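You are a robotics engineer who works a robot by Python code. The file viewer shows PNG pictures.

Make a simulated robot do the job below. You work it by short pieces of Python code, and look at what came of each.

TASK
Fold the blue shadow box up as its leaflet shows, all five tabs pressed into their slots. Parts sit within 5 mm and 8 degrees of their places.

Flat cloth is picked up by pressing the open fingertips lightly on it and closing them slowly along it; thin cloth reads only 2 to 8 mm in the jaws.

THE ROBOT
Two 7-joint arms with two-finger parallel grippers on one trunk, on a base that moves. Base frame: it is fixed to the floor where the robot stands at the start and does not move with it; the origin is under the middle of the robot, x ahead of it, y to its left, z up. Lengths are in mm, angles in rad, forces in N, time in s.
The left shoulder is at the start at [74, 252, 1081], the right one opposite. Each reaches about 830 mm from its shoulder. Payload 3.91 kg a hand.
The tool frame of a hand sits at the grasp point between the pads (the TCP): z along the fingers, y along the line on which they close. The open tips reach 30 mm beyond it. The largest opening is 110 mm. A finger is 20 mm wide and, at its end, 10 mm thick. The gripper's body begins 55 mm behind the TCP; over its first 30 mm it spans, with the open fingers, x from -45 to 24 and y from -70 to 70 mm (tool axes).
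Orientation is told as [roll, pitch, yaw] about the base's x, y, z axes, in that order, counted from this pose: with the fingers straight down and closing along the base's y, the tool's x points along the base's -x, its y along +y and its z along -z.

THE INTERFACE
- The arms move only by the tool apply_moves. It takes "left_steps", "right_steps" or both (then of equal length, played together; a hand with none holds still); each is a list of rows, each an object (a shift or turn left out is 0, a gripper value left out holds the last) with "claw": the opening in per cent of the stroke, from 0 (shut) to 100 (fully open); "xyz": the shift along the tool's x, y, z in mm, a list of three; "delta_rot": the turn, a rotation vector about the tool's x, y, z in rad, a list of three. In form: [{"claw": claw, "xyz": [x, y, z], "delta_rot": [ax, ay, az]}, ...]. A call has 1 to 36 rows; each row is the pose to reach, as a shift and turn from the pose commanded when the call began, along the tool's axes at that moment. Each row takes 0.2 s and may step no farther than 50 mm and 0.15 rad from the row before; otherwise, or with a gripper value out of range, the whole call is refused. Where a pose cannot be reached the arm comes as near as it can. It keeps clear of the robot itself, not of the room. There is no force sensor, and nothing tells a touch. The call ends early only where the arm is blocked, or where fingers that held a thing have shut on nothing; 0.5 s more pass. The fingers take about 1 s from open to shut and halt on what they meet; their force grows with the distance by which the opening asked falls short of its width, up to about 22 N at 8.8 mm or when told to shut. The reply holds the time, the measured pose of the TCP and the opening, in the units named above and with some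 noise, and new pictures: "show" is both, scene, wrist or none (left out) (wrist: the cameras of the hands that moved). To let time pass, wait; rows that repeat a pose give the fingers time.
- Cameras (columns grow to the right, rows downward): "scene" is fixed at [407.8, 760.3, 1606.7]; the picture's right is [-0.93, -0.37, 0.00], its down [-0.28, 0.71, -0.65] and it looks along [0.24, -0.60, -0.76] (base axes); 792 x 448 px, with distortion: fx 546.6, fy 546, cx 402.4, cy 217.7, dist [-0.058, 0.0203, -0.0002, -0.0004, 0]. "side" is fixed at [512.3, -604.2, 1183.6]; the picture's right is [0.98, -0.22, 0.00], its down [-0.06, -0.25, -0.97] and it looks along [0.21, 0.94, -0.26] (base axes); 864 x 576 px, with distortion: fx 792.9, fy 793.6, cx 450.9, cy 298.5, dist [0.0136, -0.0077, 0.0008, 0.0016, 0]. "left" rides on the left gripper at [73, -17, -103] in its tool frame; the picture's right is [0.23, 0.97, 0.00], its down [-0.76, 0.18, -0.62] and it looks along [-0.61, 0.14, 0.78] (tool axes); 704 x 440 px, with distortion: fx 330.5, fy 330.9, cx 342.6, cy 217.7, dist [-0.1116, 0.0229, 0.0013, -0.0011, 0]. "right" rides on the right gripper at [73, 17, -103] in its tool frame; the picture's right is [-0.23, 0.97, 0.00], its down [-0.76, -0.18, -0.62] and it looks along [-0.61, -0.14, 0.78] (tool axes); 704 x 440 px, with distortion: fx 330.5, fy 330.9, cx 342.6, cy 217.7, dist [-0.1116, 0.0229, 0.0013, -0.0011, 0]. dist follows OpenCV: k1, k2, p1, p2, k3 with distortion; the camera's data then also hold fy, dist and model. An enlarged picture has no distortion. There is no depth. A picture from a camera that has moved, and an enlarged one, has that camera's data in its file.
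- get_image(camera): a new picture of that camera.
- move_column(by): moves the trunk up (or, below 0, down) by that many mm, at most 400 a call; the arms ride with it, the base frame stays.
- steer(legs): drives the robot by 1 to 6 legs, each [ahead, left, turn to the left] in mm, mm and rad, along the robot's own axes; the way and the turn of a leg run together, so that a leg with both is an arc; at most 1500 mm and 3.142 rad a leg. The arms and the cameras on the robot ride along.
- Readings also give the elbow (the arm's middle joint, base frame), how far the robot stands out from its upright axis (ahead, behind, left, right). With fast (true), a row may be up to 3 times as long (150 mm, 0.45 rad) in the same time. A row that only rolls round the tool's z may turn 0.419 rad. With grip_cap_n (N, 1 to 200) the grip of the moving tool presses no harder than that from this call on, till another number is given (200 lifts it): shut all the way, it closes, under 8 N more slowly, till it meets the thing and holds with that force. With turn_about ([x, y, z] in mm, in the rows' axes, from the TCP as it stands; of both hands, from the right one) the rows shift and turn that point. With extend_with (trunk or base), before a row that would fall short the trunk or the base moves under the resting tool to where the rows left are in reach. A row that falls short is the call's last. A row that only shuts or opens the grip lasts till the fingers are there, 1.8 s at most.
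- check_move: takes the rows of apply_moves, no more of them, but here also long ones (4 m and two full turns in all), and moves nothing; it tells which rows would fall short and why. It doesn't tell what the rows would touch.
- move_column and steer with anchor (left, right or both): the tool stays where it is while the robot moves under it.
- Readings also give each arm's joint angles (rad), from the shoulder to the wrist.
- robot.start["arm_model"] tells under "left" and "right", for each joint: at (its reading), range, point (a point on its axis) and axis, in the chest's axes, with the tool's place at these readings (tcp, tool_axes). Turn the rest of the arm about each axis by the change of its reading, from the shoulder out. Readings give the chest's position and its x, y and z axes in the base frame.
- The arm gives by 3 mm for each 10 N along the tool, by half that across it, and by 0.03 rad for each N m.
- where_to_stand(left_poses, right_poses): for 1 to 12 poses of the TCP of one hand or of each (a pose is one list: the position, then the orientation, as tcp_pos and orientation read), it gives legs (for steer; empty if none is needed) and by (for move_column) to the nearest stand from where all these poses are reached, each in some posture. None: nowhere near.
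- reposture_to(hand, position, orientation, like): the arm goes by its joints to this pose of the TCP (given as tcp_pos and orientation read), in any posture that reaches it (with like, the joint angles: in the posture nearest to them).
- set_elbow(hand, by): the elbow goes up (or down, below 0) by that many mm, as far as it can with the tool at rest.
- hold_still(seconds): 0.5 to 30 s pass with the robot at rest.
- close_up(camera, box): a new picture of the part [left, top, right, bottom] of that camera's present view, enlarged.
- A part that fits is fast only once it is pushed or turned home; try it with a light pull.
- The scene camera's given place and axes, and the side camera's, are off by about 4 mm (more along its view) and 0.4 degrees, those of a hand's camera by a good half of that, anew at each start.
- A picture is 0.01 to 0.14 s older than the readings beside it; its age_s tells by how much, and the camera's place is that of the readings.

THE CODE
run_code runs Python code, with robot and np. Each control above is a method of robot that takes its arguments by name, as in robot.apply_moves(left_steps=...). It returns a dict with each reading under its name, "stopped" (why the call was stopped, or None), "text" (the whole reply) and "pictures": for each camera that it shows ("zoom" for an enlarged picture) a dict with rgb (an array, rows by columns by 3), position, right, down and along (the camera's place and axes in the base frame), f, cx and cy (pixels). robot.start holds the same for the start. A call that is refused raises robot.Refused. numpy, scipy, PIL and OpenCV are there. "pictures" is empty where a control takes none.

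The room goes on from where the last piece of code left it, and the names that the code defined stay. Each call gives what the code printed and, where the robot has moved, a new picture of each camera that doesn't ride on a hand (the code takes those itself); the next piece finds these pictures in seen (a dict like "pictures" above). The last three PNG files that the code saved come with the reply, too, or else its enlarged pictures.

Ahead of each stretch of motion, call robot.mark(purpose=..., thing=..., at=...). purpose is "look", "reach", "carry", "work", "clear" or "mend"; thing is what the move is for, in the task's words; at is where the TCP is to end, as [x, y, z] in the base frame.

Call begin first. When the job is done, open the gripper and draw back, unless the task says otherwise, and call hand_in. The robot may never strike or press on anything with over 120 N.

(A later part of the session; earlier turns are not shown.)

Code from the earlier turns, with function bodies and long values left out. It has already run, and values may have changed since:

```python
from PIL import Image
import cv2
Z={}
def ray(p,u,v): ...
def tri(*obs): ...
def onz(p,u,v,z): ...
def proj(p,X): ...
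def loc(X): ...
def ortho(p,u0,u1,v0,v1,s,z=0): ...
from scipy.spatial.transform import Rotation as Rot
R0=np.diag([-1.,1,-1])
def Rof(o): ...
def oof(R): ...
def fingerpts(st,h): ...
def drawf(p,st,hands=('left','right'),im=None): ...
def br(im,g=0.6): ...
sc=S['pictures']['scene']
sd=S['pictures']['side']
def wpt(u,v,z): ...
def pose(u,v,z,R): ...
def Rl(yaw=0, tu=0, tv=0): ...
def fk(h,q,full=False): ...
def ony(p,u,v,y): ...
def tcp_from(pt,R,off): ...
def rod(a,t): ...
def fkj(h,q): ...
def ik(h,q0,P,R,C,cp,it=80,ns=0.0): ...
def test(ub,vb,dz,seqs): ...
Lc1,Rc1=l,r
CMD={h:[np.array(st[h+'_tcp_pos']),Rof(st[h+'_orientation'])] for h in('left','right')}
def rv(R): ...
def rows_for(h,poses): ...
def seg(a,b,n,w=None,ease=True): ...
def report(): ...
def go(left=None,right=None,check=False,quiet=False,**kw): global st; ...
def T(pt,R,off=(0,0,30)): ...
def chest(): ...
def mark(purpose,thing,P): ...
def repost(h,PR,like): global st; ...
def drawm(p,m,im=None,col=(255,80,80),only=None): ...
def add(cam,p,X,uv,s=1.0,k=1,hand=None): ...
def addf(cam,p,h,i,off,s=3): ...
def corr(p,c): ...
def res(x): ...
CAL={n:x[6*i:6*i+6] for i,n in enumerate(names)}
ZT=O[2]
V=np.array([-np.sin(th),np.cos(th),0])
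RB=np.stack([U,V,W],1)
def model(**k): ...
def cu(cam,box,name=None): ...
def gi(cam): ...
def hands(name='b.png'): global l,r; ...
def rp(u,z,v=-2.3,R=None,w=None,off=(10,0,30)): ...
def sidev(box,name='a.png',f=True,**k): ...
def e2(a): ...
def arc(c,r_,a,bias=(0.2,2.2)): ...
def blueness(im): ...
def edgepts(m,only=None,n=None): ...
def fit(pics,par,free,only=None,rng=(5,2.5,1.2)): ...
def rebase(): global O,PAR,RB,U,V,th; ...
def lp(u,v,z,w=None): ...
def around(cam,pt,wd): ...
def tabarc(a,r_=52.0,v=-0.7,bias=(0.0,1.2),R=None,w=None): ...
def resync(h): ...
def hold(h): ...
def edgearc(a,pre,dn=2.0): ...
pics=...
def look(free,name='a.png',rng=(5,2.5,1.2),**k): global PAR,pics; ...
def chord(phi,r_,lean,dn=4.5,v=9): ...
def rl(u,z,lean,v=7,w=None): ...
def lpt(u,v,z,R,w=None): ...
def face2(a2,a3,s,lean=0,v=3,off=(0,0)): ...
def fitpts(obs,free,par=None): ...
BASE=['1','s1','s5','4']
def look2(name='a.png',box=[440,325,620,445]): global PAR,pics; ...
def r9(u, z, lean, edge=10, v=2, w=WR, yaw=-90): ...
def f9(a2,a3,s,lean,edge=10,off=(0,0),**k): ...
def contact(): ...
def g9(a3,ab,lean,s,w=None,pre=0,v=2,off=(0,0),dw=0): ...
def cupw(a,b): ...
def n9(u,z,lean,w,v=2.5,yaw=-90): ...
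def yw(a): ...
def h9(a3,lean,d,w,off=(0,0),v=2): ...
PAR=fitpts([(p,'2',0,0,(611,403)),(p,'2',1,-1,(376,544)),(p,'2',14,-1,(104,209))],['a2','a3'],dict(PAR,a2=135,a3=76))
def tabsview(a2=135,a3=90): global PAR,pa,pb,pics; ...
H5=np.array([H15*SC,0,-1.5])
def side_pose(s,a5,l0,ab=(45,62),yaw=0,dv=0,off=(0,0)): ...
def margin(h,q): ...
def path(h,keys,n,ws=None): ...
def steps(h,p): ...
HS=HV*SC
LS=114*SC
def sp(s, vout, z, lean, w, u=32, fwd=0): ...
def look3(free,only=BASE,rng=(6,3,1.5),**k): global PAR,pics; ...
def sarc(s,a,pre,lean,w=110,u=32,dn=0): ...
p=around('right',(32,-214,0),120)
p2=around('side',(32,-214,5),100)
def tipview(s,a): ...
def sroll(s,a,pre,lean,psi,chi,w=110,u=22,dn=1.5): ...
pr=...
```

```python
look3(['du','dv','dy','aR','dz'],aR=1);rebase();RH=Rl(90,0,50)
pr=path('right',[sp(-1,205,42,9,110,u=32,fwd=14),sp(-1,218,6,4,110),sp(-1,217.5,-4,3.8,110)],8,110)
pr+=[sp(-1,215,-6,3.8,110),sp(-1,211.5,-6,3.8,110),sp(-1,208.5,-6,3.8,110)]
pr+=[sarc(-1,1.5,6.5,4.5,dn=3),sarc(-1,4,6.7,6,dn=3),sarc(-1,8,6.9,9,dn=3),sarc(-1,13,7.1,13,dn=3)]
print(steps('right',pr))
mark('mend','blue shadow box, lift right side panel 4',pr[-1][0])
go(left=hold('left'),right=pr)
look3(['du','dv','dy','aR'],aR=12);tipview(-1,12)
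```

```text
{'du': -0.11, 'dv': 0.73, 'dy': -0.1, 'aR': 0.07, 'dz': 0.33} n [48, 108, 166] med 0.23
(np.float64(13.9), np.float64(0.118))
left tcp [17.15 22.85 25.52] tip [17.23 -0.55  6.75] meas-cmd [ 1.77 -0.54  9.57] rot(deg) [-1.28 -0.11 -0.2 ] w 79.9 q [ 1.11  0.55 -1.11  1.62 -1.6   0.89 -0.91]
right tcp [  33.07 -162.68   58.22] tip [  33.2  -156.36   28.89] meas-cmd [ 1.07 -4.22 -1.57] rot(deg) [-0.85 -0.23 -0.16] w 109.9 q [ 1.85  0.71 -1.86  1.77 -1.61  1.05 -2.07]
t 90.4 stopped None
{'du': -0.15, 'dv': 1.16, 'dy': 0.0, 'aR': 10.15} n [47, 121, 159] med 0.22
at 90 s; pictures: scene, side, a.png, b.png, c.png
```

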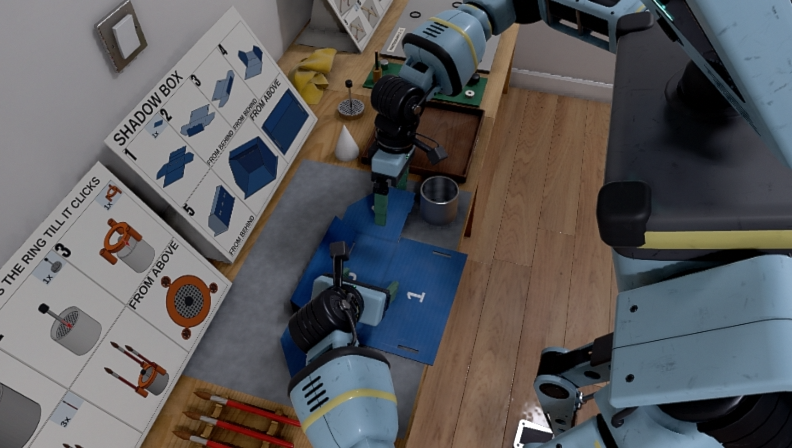

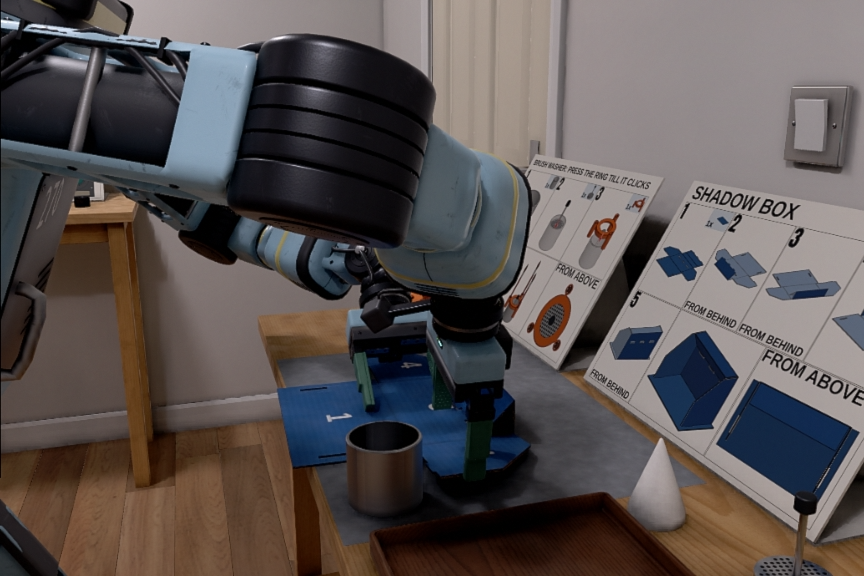

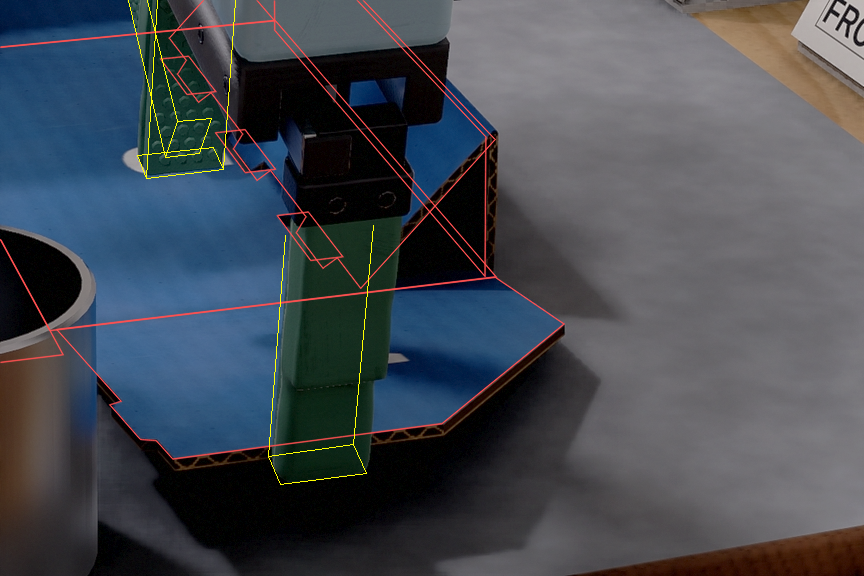

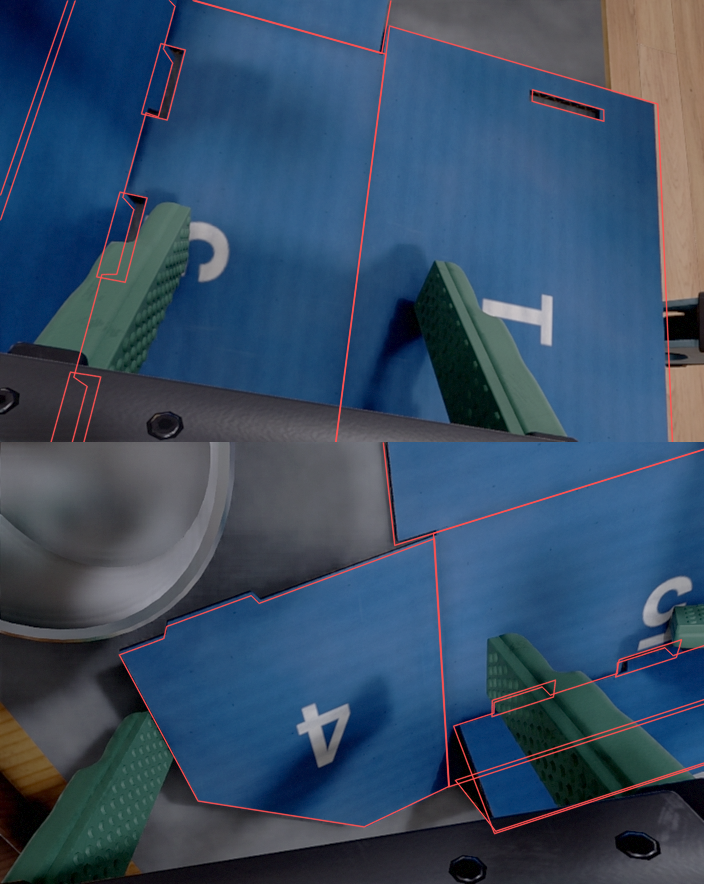

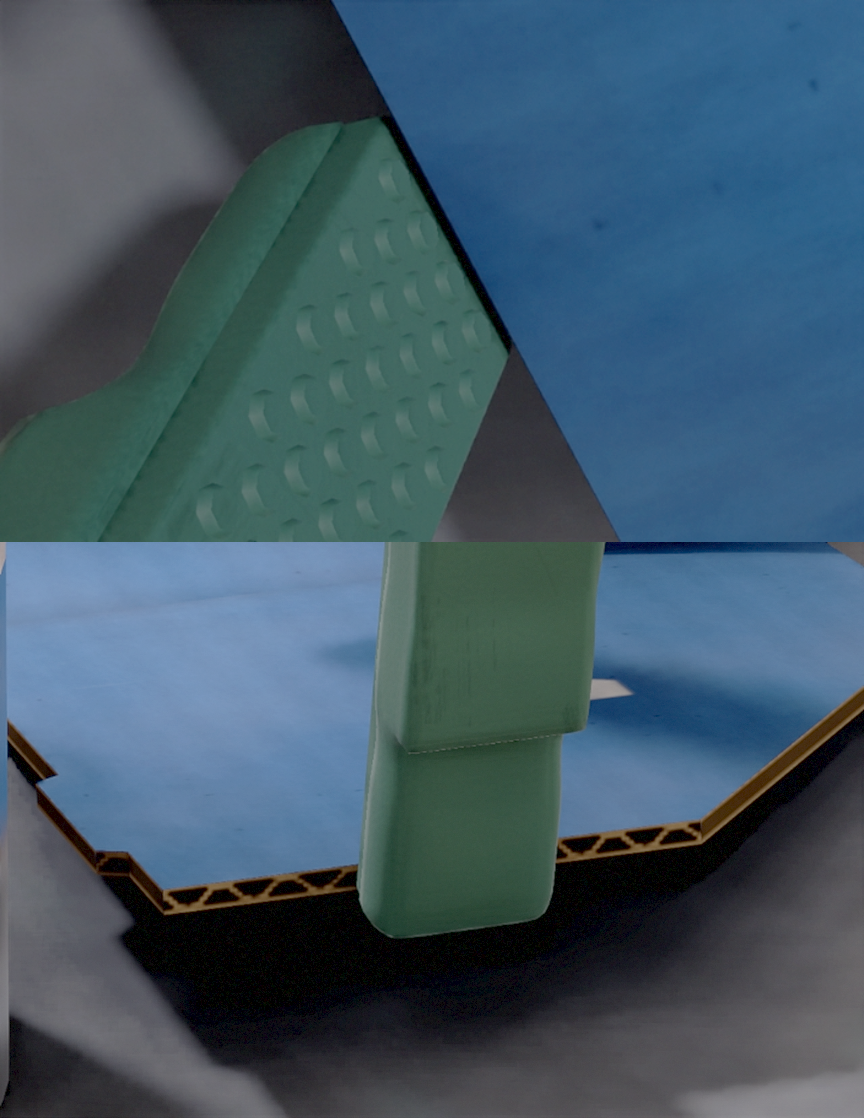

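```python
rebase();RH=Rl(90,0,50)
pr=[sarc(-1,a,pre,lean,dn=1) for a,pre,lean in((17,6.2,15),(23,6.4,18),(30,6.6,20),(37,6.8,21),(44,7,21),(51,7,21),(57,7,20))]
mark('work','blue shadow box, fold right side panel 4',pr[-1][0])
go(left=hold('left'),right=pr)
look3(['du','dv','dy','aR'],aR=57,rng=(12,6,3,1.5));tipview(-1,57)
```

```text
left tcp [17.21 21.89 25.52] tip [17.28 -1.51  6.75] meas-cmd [ 1.68 -0.34  9.57] rot(deg) [-1.28 -0.11 -0.2 ] w 79.8 q [ 1.11  0.54 -1.11  1.62 -1.6   0.89 -0.91]
right tcp [  32.6  -124.14  136.32] tip [  32.97 -114.42  107.94] meas-cmd [ 0.6  -5.42  2.53] rot(deg) [-1.09 -0.69 -0.17] w 109.9 q [ 1.95  0.7  -1.77  1.84 -1.48  1.08 -2.04]
t 92.1 stopped None
{'du': 0.05, 'dv': 1.7, 'dy': 0.21, 'aR': 54.44} n [35, 115, 160] med 0.21
at 92 s; pictures: scene, side, a.png, b.png, c.png
```

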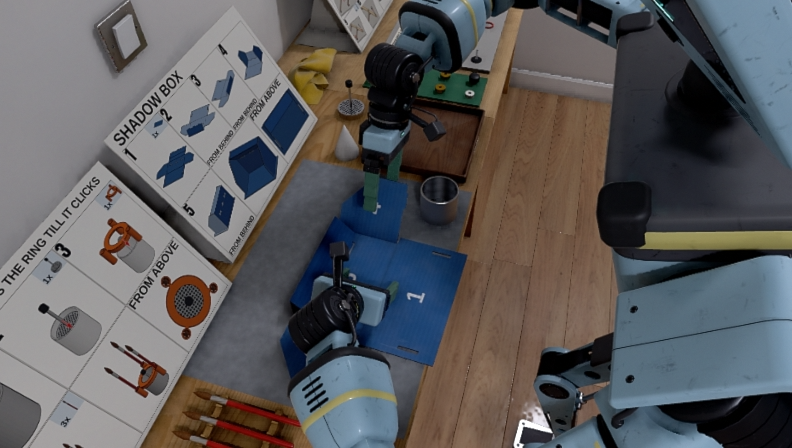

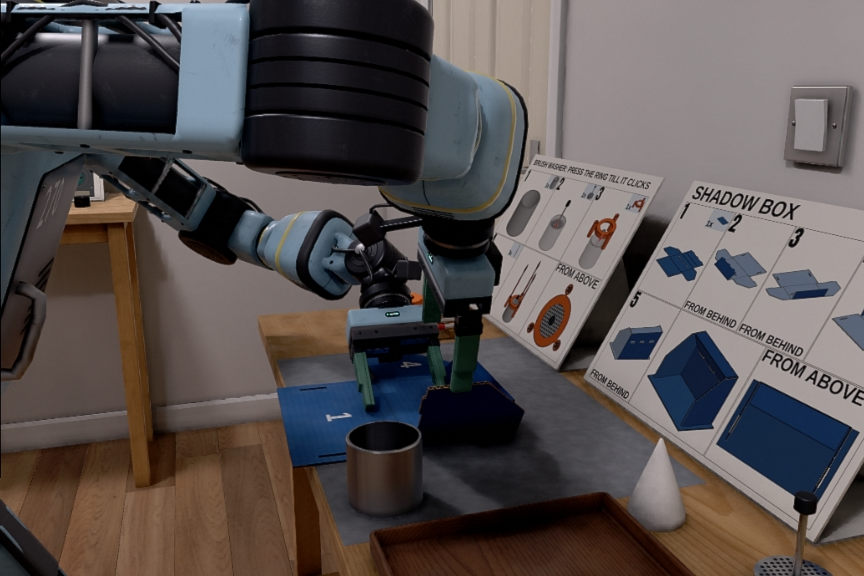

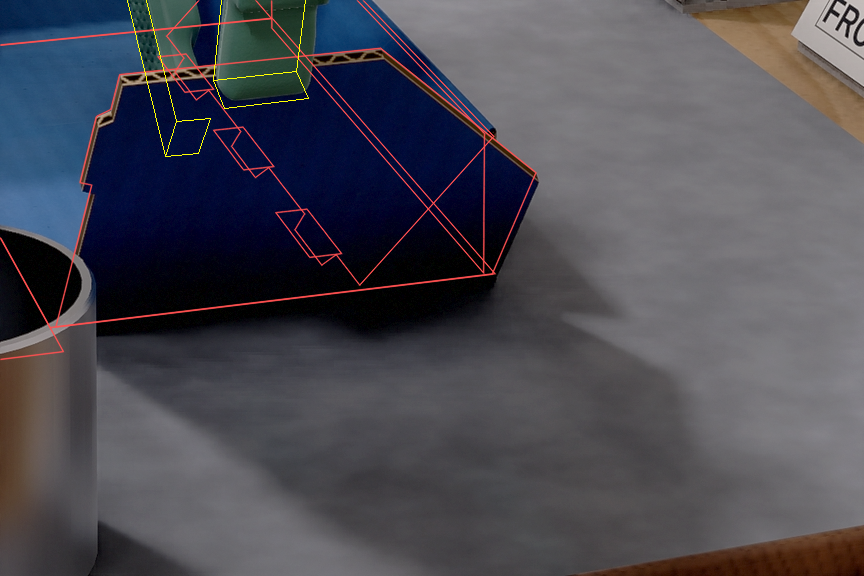

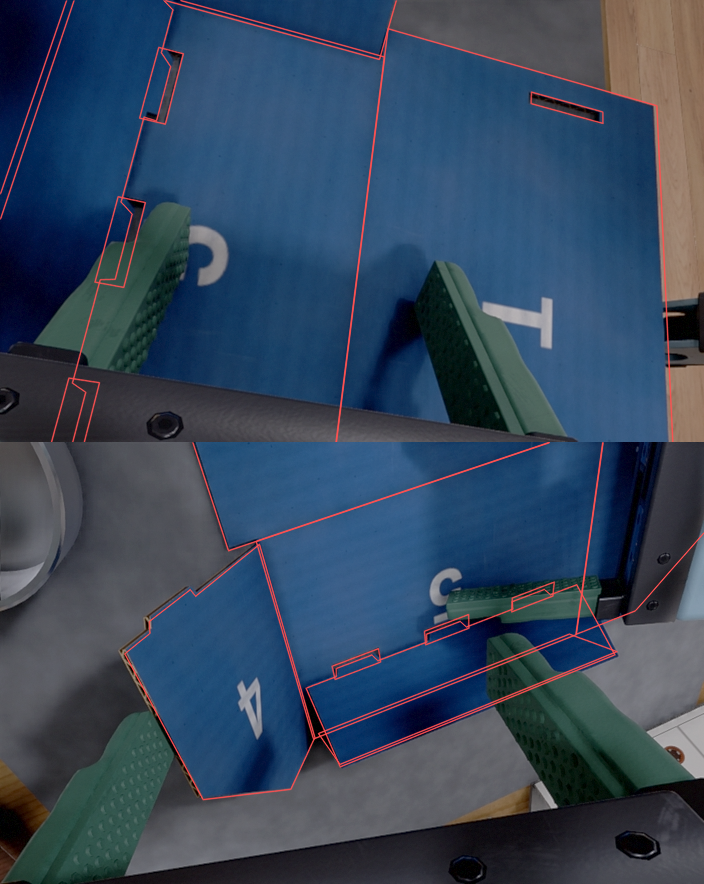

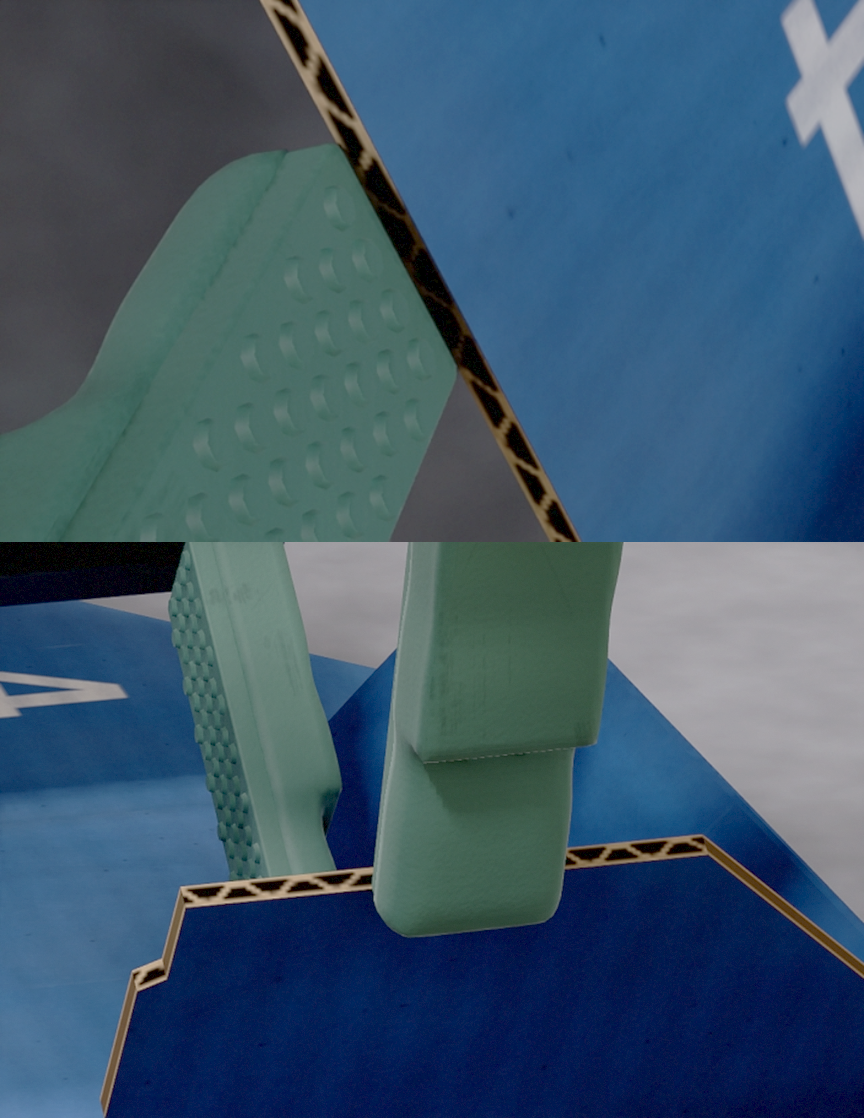

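```python
rebase();RH=Rl(90,0,50)
pr=[sarc(-1,a,pre,lean,dn=0,w=w) for a,pre,lean,w in((50,4,21,110),(40,2,23,100),(29,-1,25,90),(19,-4,27,80),(11,-4,28,70),(7,-3,28,70))]
mark('work','blue shadow box, fold right side panel 4',pr[-1][0])
go(left=hold('left'),right=pr)
look3(['du','dv','dy','aR'],aR=17,rng=(14,7,3,1.5));tipview(-1,15)
```

```text
left tcp [17.25 20.32 25.52] tip [17.24 -3.09  6.75] meas-cmd [ 1.69 -0.14  9.57] rot(deg) [-1.28 -0.11 -0.2 ] w 79.8 q [ 1.11  0.55 -1.11  1.62 -1.6   0.89 -0.91]
right tcp [  32.37 -201.33   54.52] tip [  32.41 -187.13   28.09] meas-cmd [ 0.37 -1.03  0.27] rot(deg) [ 0.25 -0.23  0.26] w 69.8 q [ 1.74  0.9  -1.77  1.75 -1.38  0.88 -2.44]
t 93.7 stopped None
{'du': -0.07, 'dv': -0.06, 'dy': -0.06, 'aR': 21.85} n [15, 108, 159] med 0.21
at 94 s; pictures: scene, side, a.png, b.png, c.png
```

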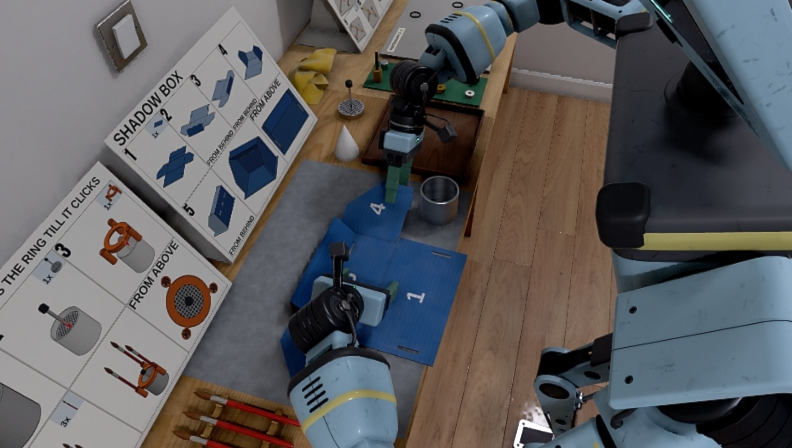

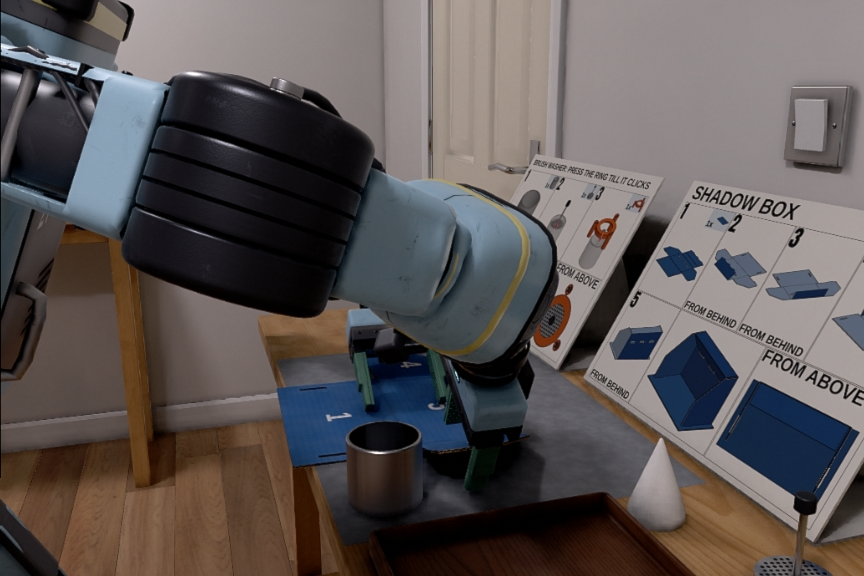

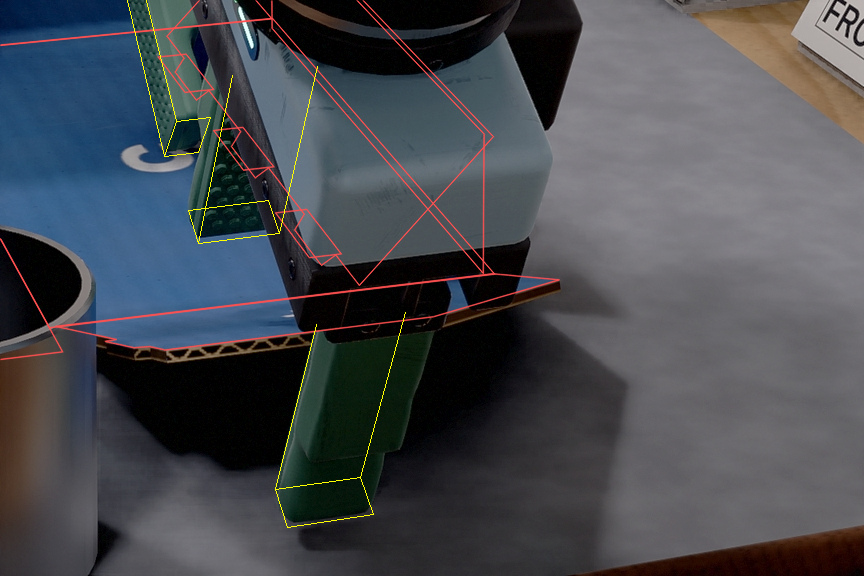

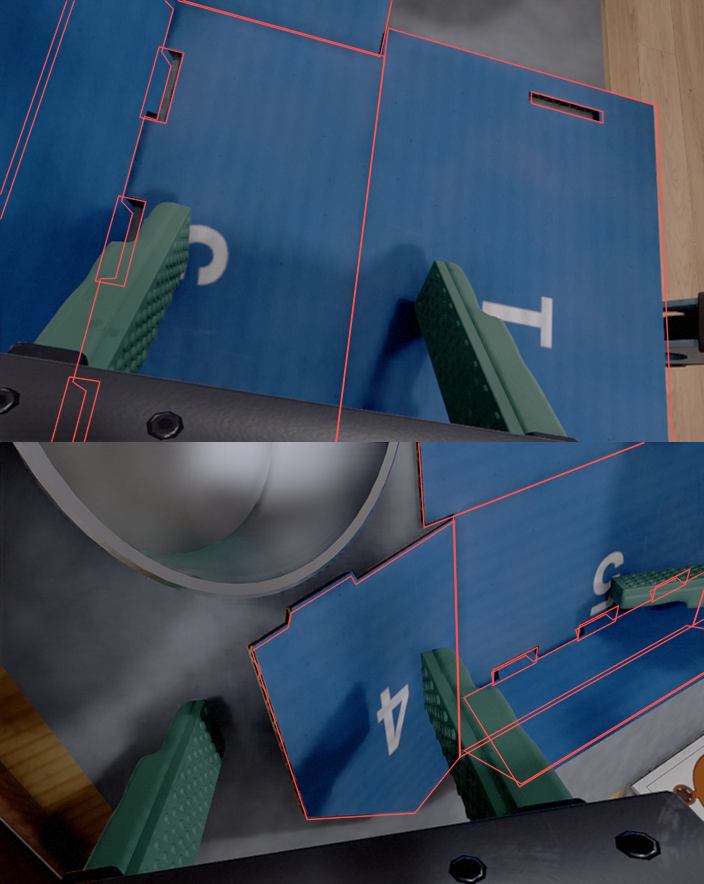

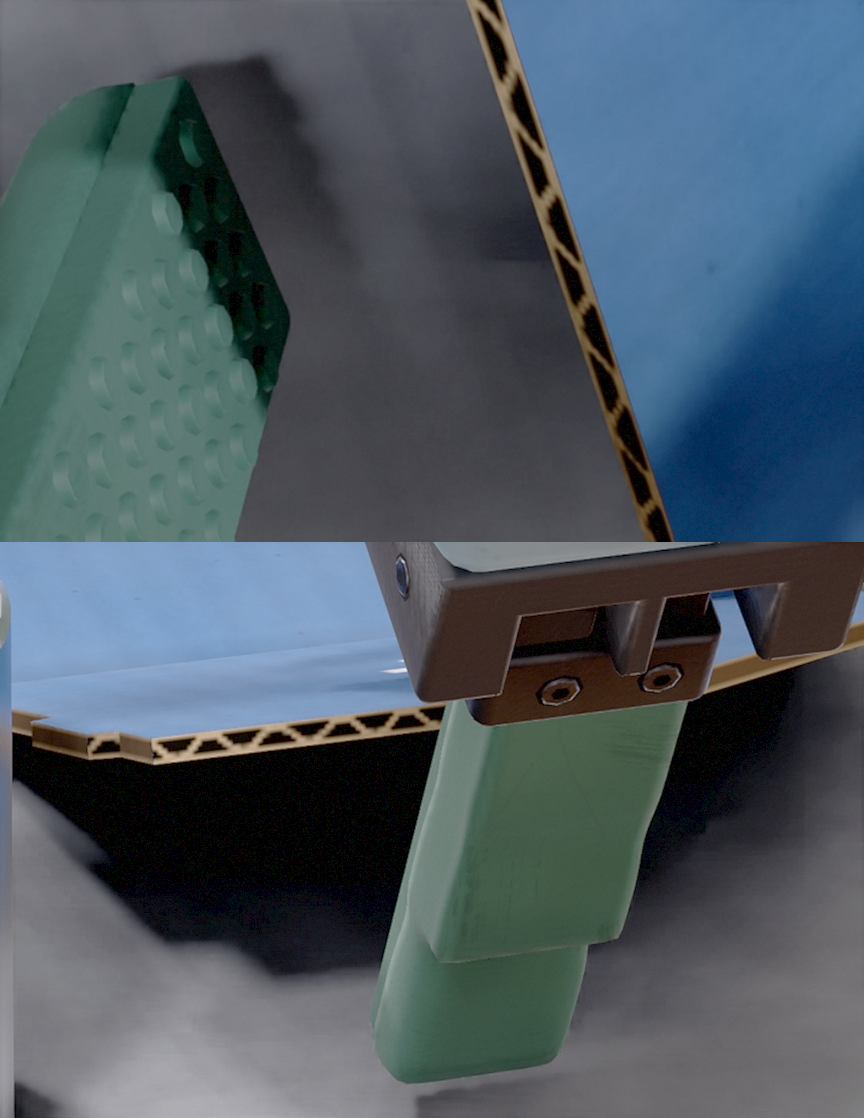

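```python
def spush(s,a,lean,d,w,pre=2.5,u=32,fwd=0):
    tip=np.array([HS,-1.5])+LS*e2(a)+1.5*e2(a-90);p=tip-d*e2(90-lean)-np.array([pre,0])
    return sp(s,p[0],p[1],lean,w,u,fwd)
def raise_rows(s,a0):
    return [spush(s,a0,28,24,70,pre=-6),spush(s,a0+2,28,22,70,pre=2),spush(s,a0+10,28,22,62),spush(s,a0+19,28,23,52),spush(s,50,27,26,42,u=32,fwd=4),spush(s,58,24,30,34,u=33,fwd=11),spush(s,66,19,35,28,u=34,fwd=17.5),spush(s,73,14,40,22,u=36,fwd=24,pre=1.5),spush(s,79,9,46,18,u=39,fwd=30,pre=1),spush(s,83,4,52,16,u=42,fwd=36,pre=0),(*side_pose(s,0,40),16),(*side_pose(s,0,40),0)]
pr=raise_rows(-1,22);print(steps('right',pr));go(right=pr,check=True)
print([loc(P+R[:,2]*30).round().tolist() for P,R,w in pr])
mark('work','blue shadow box, raise right side panel 4',pr[-1][0])
go(left=hold('left'),right=pr)
look3(['du','dv','dy','aR'],aR=90,rng=(8,4,1.5));hands('c.png')
```

```text
(np.float64(17.1), np.float64(0.143))
every row is in reach
[[32.0, -171.0, 35.0], [32.0, -162.0, 41.0], [32.0, -158.0, 53.0], [32.0, -151.0, 64.0], [32.0, -142.0, 72.0], [33.0, -132.0, 74.0], [34.0, -121.0, 74.0], [36.0, -113.0, 71.0], [39.0, -107.0, 67.0], [42.0, -104.0, 61.0], [44.0, -100.0, 60.0], [44.0, -100.0, 60.0]]
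left tcp [17.36 20.51 25.52] tip [17.35 -2.89  6.75] meas-cmd [1.8  0.05 9.57] rot(deg) [-1.28 -0.11 -0.2 ] w 79.8 q [ 1.11  0.54 -1.11  1.62 -1.6   0.89 -0.91]
right tcp [  63.1  -100.82   85.72] tip [  43.89 -100.66   62.68] meas-cmd [-0.08 -0.45  2.24] rot(deg) [ 0.31 -0.18 -0.11] w 2.3 q [ 1.79  0.08 -1.85  0.72 -1.04  1.82 -2.51]
t 96.5 stopped None
{'du': 0.04, 'dv': 0.59, 'dy': 0.08, 'aR': 89.62} n [26, 110, 159] med 0.24
at 97 s; pictures: scene, side, a.png, b.png, c.png
```

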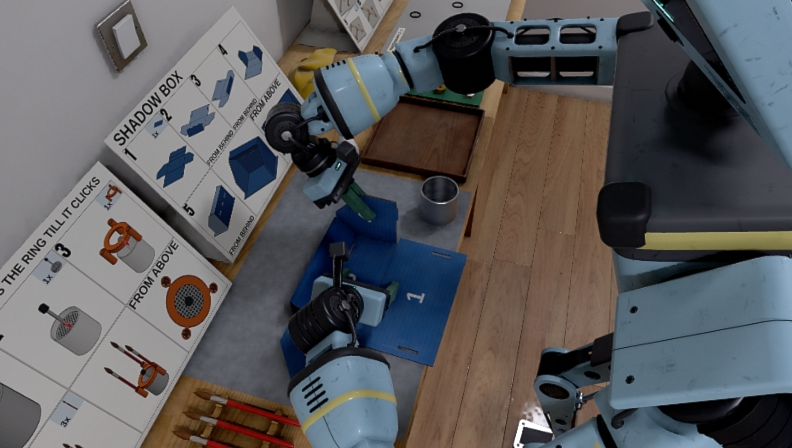

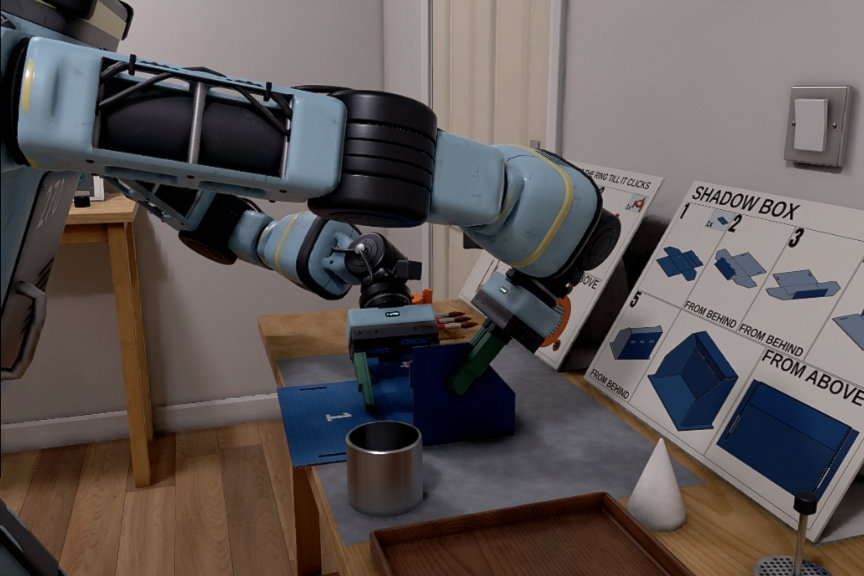

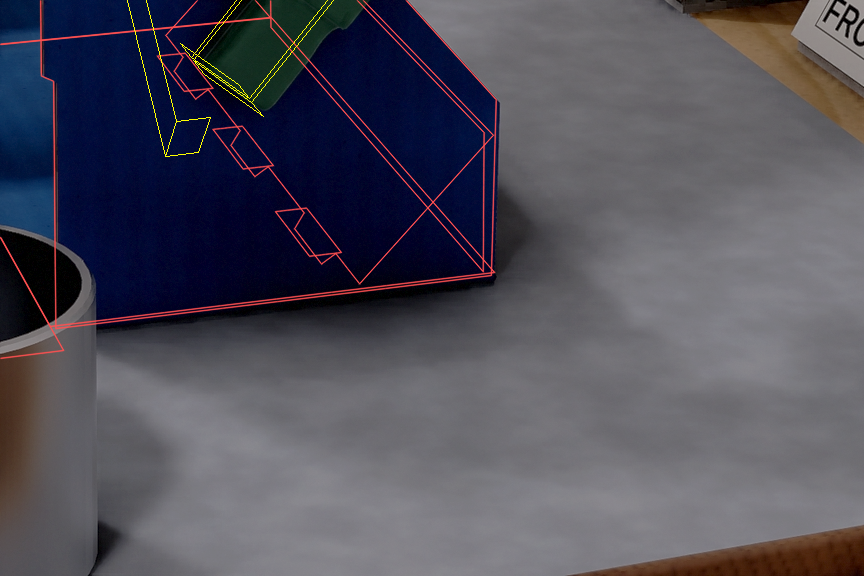

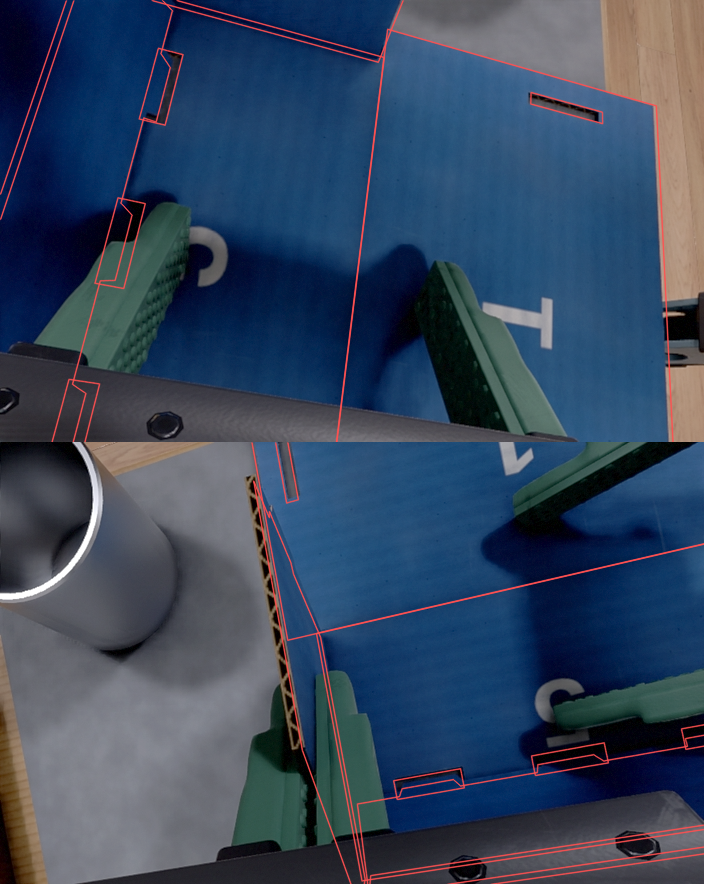

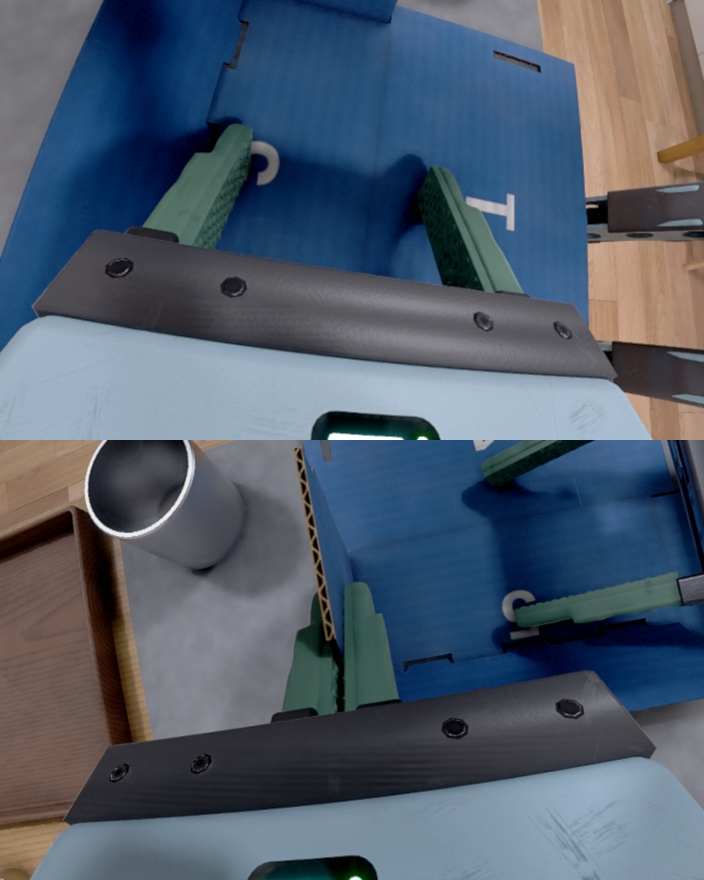

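```python
rebase();RH=Rl(90,0,50);PAR.update(aR=90)
scc=corr(sc,CAL['scene']);sdc=corr(sd,CAL['side']);l1=corr(Lc1,CAL['left']);d5=corr(Z['d5'],CAL['side'])
for n,o in(('near brush tip',((scc,193,393),(l1,244,163),(d5,625,352))),('near brush end',((scc,302,424),(l1,255,50)))):
    X,rr=tri(*o);print(n,loc(X),np.round(rr,1))
for uv in[(100,478),(538,437)]:print('rack edge',loc(onz(d5,*uv,ZT-3)))
print('ring',loc(tri((l1,341,133),(sdc,402,298))[0]))
def tilt5(p,a5,off=(0,0,0)):
    Rw=RB@rod(np.array([0,-1.,0]),np.radians(a5))@RB.T;c=wpt(*H5)
    return (c+Rw@(p[0]-c)+RB@np.array(off,float),Rw@p[1],p[2] if len(p)>2 else None)
RG=tuple(CMD['right'])
e1=tilt5(spush(1,0,28,9,70,pre=-9,u=50),20)
pl=path('left',[lpt(14,16,14,RH),T((12,70,52),Rl(62,-4,42)),T((24,150,66),Rl(20,-12,32)),tilt5(spush(1,0,28,-14,70,pre=-6,u=50),19),e1],18,70)
print(steps('left',pl));go(left=pl,check=True)
for P,R,w in pl:print([loc(P+R@np.array(o)).round().tolist() for o in((0,45,30),(0,-45,30),(73,-17,-103),(-50,0,-60))])
```

```text
near brush tip [199.85 276.88  14.37] [[ 0.6  1.4 -0. ]
 [-0.  -1.5  0.2]
 [-0.5  0.1 -0.1]]
near brush end [ 11.84 277.93  56.03] [[ 0.5  0.2  0.1]
 [-0.5 -0.2 -0.1]]
rack edge [ 53.81 261.34  -3.  ]
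rack edge [172.28 264.07  -3.  ]
ring [102.46 412.98  28.25]
(np.float64(17.6), np.float64(0.162))
every row is in reach
[[-30.0, 3.0, 11.0], [60.0, 4.0, 11.0], [32.0, 59.0, 152.0], [14.0, 105.0, 30.0]]
[[-31.0, 12.0, 25.0], [59.0, 12.0, 26.0], [30.0, 67.0, 167.0], [14.0, 113.0, 45.0]]
[[-32.0, 25.0, 35.0], [58.0, 21.0, 39.0], [24.0, 75.0, 180.0], [16.0, 124.0, 58.0]]
[[-32.0, 41.0, 39.0], [56.0, 32.0, 51.0], [15.0, 83.0, 190.0], [19.0, 136.0, 70.0]]
[[-31.0, 59.0, 39.0], [54.0, 42.0, 59.0], [2.0, 92.0, 196.0], [24.0, 148.0, 79.0]]
[[-29.0, 78.0, 36.0], [52.0, 52.0, 66.0], [-12.0, 101.0, 198.0], [29.0, 160.0, 88.0]]
[[-24.0, 96.0, 34.0], [50.0, 61.0, 72.0], [-25.0, 111.0, 198.0], [34.0, 169.0, 96.0]]
[[-19.0, 111.0, 34.0], [47.0, 69.0, 78.0], [-36.0, 120.0, 197.0], [38.0, 178.0, 105.0]]
[[-13.0, 127.0, 35.0], [45.0, 77.0, 83.0], [-45.0, 130.0, 196.0], [42.0, 185.0, 114.0]]
[[-7.0, 142.0, 37.0], [43.0, 86.0, 87.0], [-52.0, 142.0, 195.0], [46.0, 193.0, 122.0]]
[[0.0, 159.0, 39.0], [41.0, 97.0, 90.0], [-58.0, 156.0, 192.0], [49.0, 201.0, 131.0]]
[[8.0, 177.0, 40.0], [38.0, 109.0, 91.0], [-64.0, 174.0, 187.0], [52.0, 210.0, 138.0]]
[[17.0, 198.0, 41.0], [34.0, 125.0, 91.0], [-69.0, 196.0, 181.0], [54.0, 222.0, 145.0]]
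[[26.0, 218.0, 41.0], [30.0, 141.0, 88.0], [-73.0, 218.0, 172.0], [55.0, 232.0, 148.0]]
[[34.0, 231.0, 37.0], [29.0, 152.0, 81.0], [-74.0, 235.0, 160.0], [56.0, 239.0, 147.0]]
[[41.0, 237.0, 29.0], [29.0, 158.0, 70.0], [-73.0, 244.0, 146.0], [58.0, 241.0, 140.0]]
[[47.0, 235.0, 17.0], [33.0, 155.0, 56.0], [-70.0, 243.0, 131.0], [61.0, 237.0, 128.0]]
[[52.0, 228.0, 3.0], [37.0, 149.0, 42.0], [-67.0, 236.0, 115.0], [64.0, 231.0, 114.0]]
at 97 s; pictures: scene, side
```

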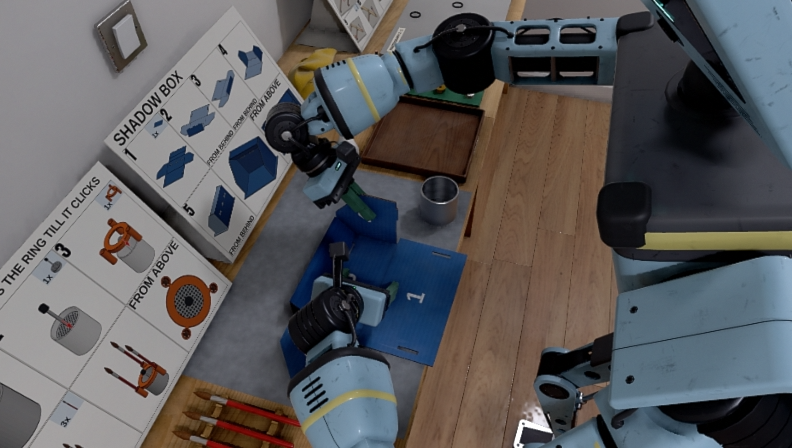

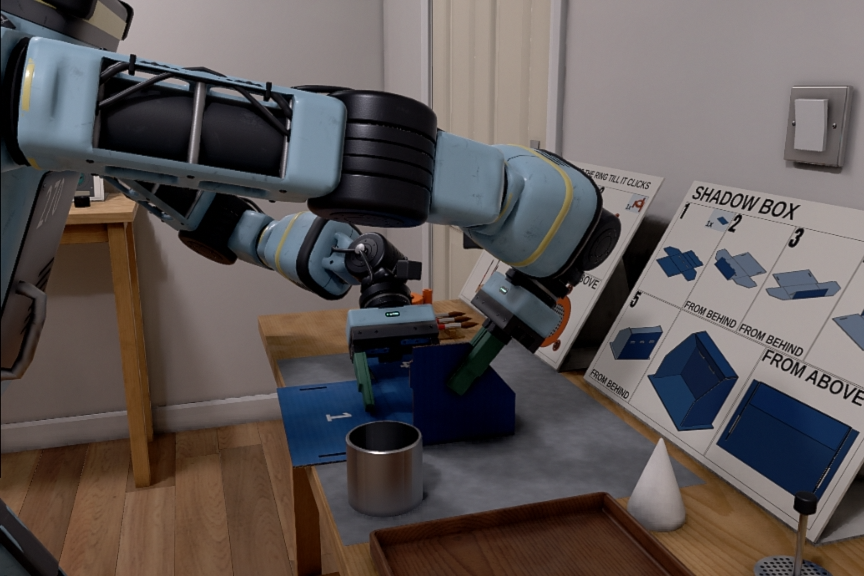

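```python
o_,d_=ray(sdc,366,333);t_=(278-loc(o_)[1])/(d_@V);be=loc(o_+d_*t_);print('brush end',be);assert be[2]<30
pl=path('left',[lpt(14,16,14,RH),T((12,70,52),Rl(62,-4,42)),T((24,150,66),Rl(20,-12,32)),tilt5(spush(1,0,28,-14,70,pre=-6,u=50),19),e1],21,70)
ts=[20*(lambda s:s*s*(3-2*s))(np.clip((i-6)/10,0,1)) for i in range(21)]
pr=[tilt5(RG,a) for a in ts]
print(steps('left',pl))
mark('reach','blue shadow box, left side panel 4',pl[-1][0])
go(left=pl,right=pr)
def look4(free,only=BASE,rng=(7,3,1.5),**k):
    global PAR,pics
    PAR.update(k)
    pics=[cu('side',[270,315,530,488]),cu('scene',[200,190,520,400]),cu('left',[100,0,620,325]),cu('right',[100,0,620,325])]
    PAR=fit(pics[:2],PAR,free,only=only,rng=rng);m=model(**PAR)
    Image.fromarray(drawm(pics[0],m)).save('a.png')
    Image.fromarray(np.vstack([drawm(pics[2],m),drawm(pics[3],m)])).save('b.png')
    Image.fromarray(drawm(pics[1],m)).save('c.png')
look4(['du','dv','dy','a5','aL','dz'],a5=20,aL=0)
```

```text
brush end [ 17.31 278.    13.9 ]
(np.float64(15.2), np.float64(0.14))
left tcp [ 36.84 202.43  47.12] tip [ 45.78 188.37  22.17] meas-cmd [ 1.37 -0.33 -0.32] rot(deg) [0.04 0.29 0.02] w 70.0 q [ 1.21  0.98 -1.19  1.91 -1.93  0.88 -2.39]
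right tcp [  31.41 -102.23  102.82] tip [  20.98 -102.01   74.69] meas-cmd [ 1.34 -1.17  2.54] rot(deg) [0.4  0.34 0.04] w 2.3 q [ 1.95  0.35 -1.89  1.42 -1.2   1.44 -2.15]
t 101.1 stopped None
{'du': -0.65, 'dv': -1.48, 'dy': -0.08, 'a5': 18.72, 'aL': 0.55, 'dz': 0.33} n [155, 167] med 0.24
at 101 s; pictures: scene, side, a.png, b.png, c.png
```

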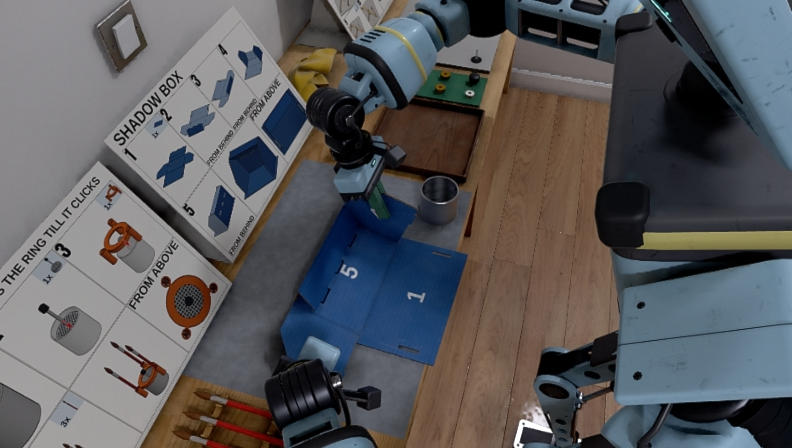

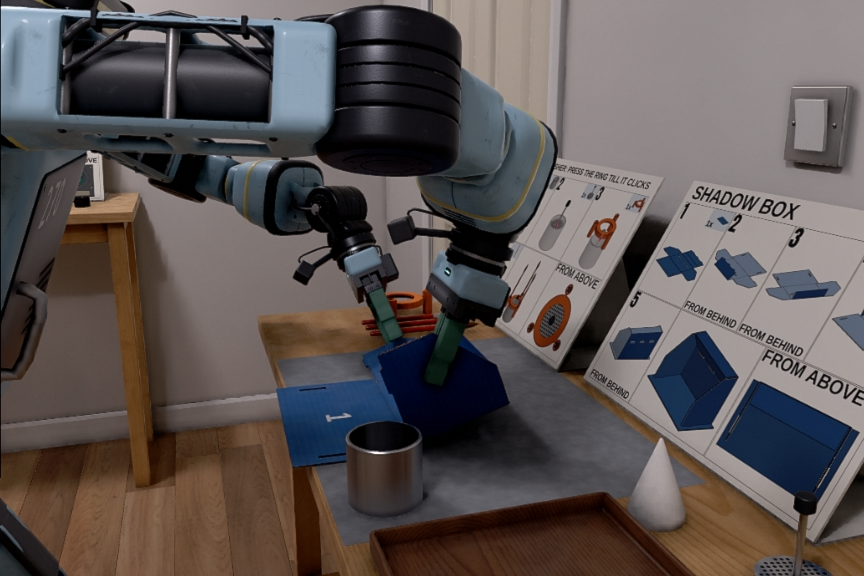

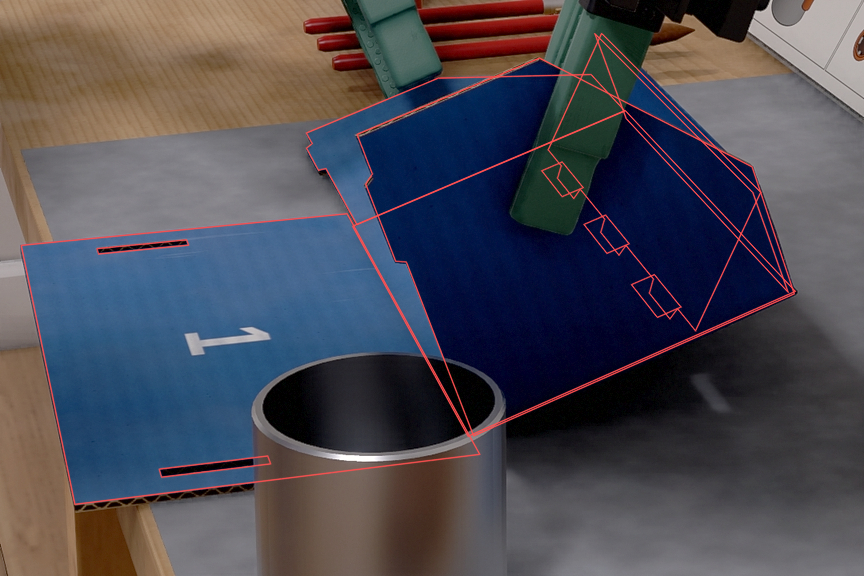

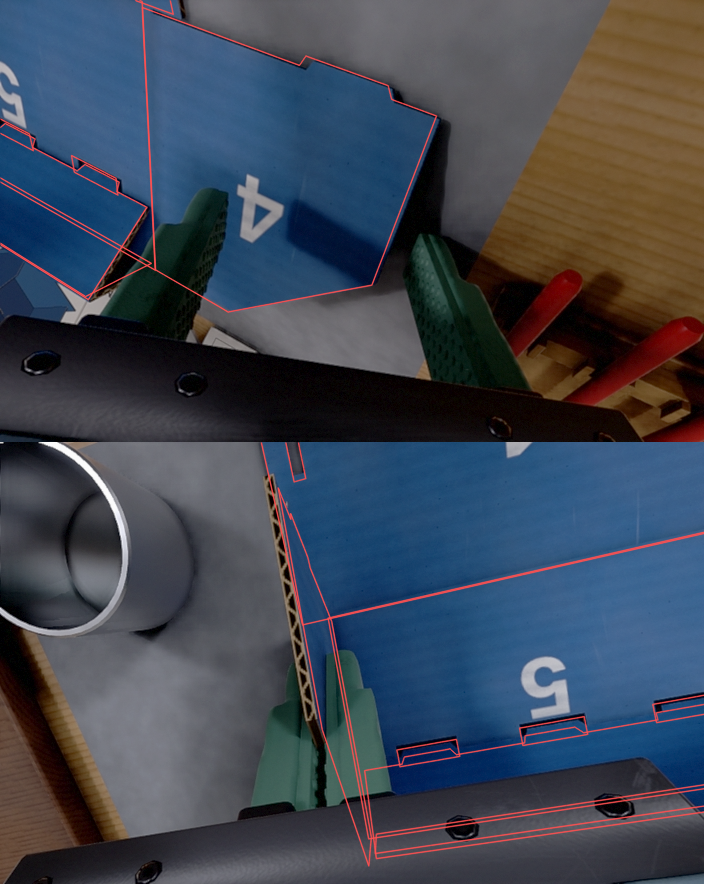

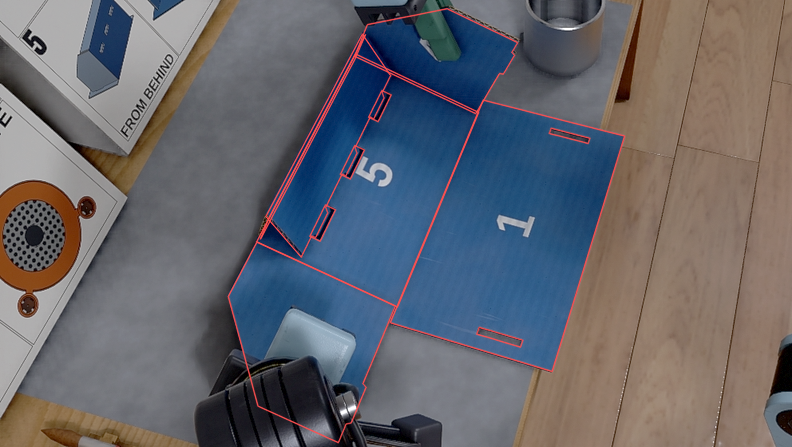

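```python
seq=[(0,9,-1,20),(0,9,5,20),(4,9.5,5.5,18),(9,10,5.5,14),(15,11,5.5,9),(22,12,5.5,4),(30,14,5.5,1),(36,17,5.5,0)]
pl=[tilt5(spush(1,a,29,d,70 if a<20 else 60,pre=pre,u=48),a5) for a,d,pre,a5 in seq]
pr=[tilt5(RG,a5,(0,0,-1.5*(1-a5/20))) for a,d,pre,a5 in seq]
mark('work','blue shadow box, raise left side panel 4',pl[-1][0])
go(left=pl,right=pr)
look4(['du','dv','dy','a5','aL','dz'],a5=1,aL=37)
```

```text
left tcp [ 46.45 170.46  92.12] tip [ 46.57 156.03  65.82] meas-cmd [-1.55  2.07  1.66] rot(deg) [ 0.24 -0.29 -0.05] w 59.8 q [ 1.4   0.81 -1.2   1.73 -1.59  1.22 -2.37]
right tcp [  64.27 -103.89   85.52] tip [  45.12 -104.12   62.42] meas-cmd [ 1.27 -2.84  3.54] rot(deg) [-0.57 -0.35  0.05] w 2.1 q [ 1.8   0.09 -1.87  0.73 -1.03  1.82 -2.5 ]
t 103.2 stopped None
{'du': 2.06, 'dv': -3.61, 'dy': -0.17, 'a5': 0.75, 'aL': 34.9, 'dz': -1.21} n [104, 113] med 0.42
at 103 s; pictures: scene, side, a.png, b.png, c.png
```

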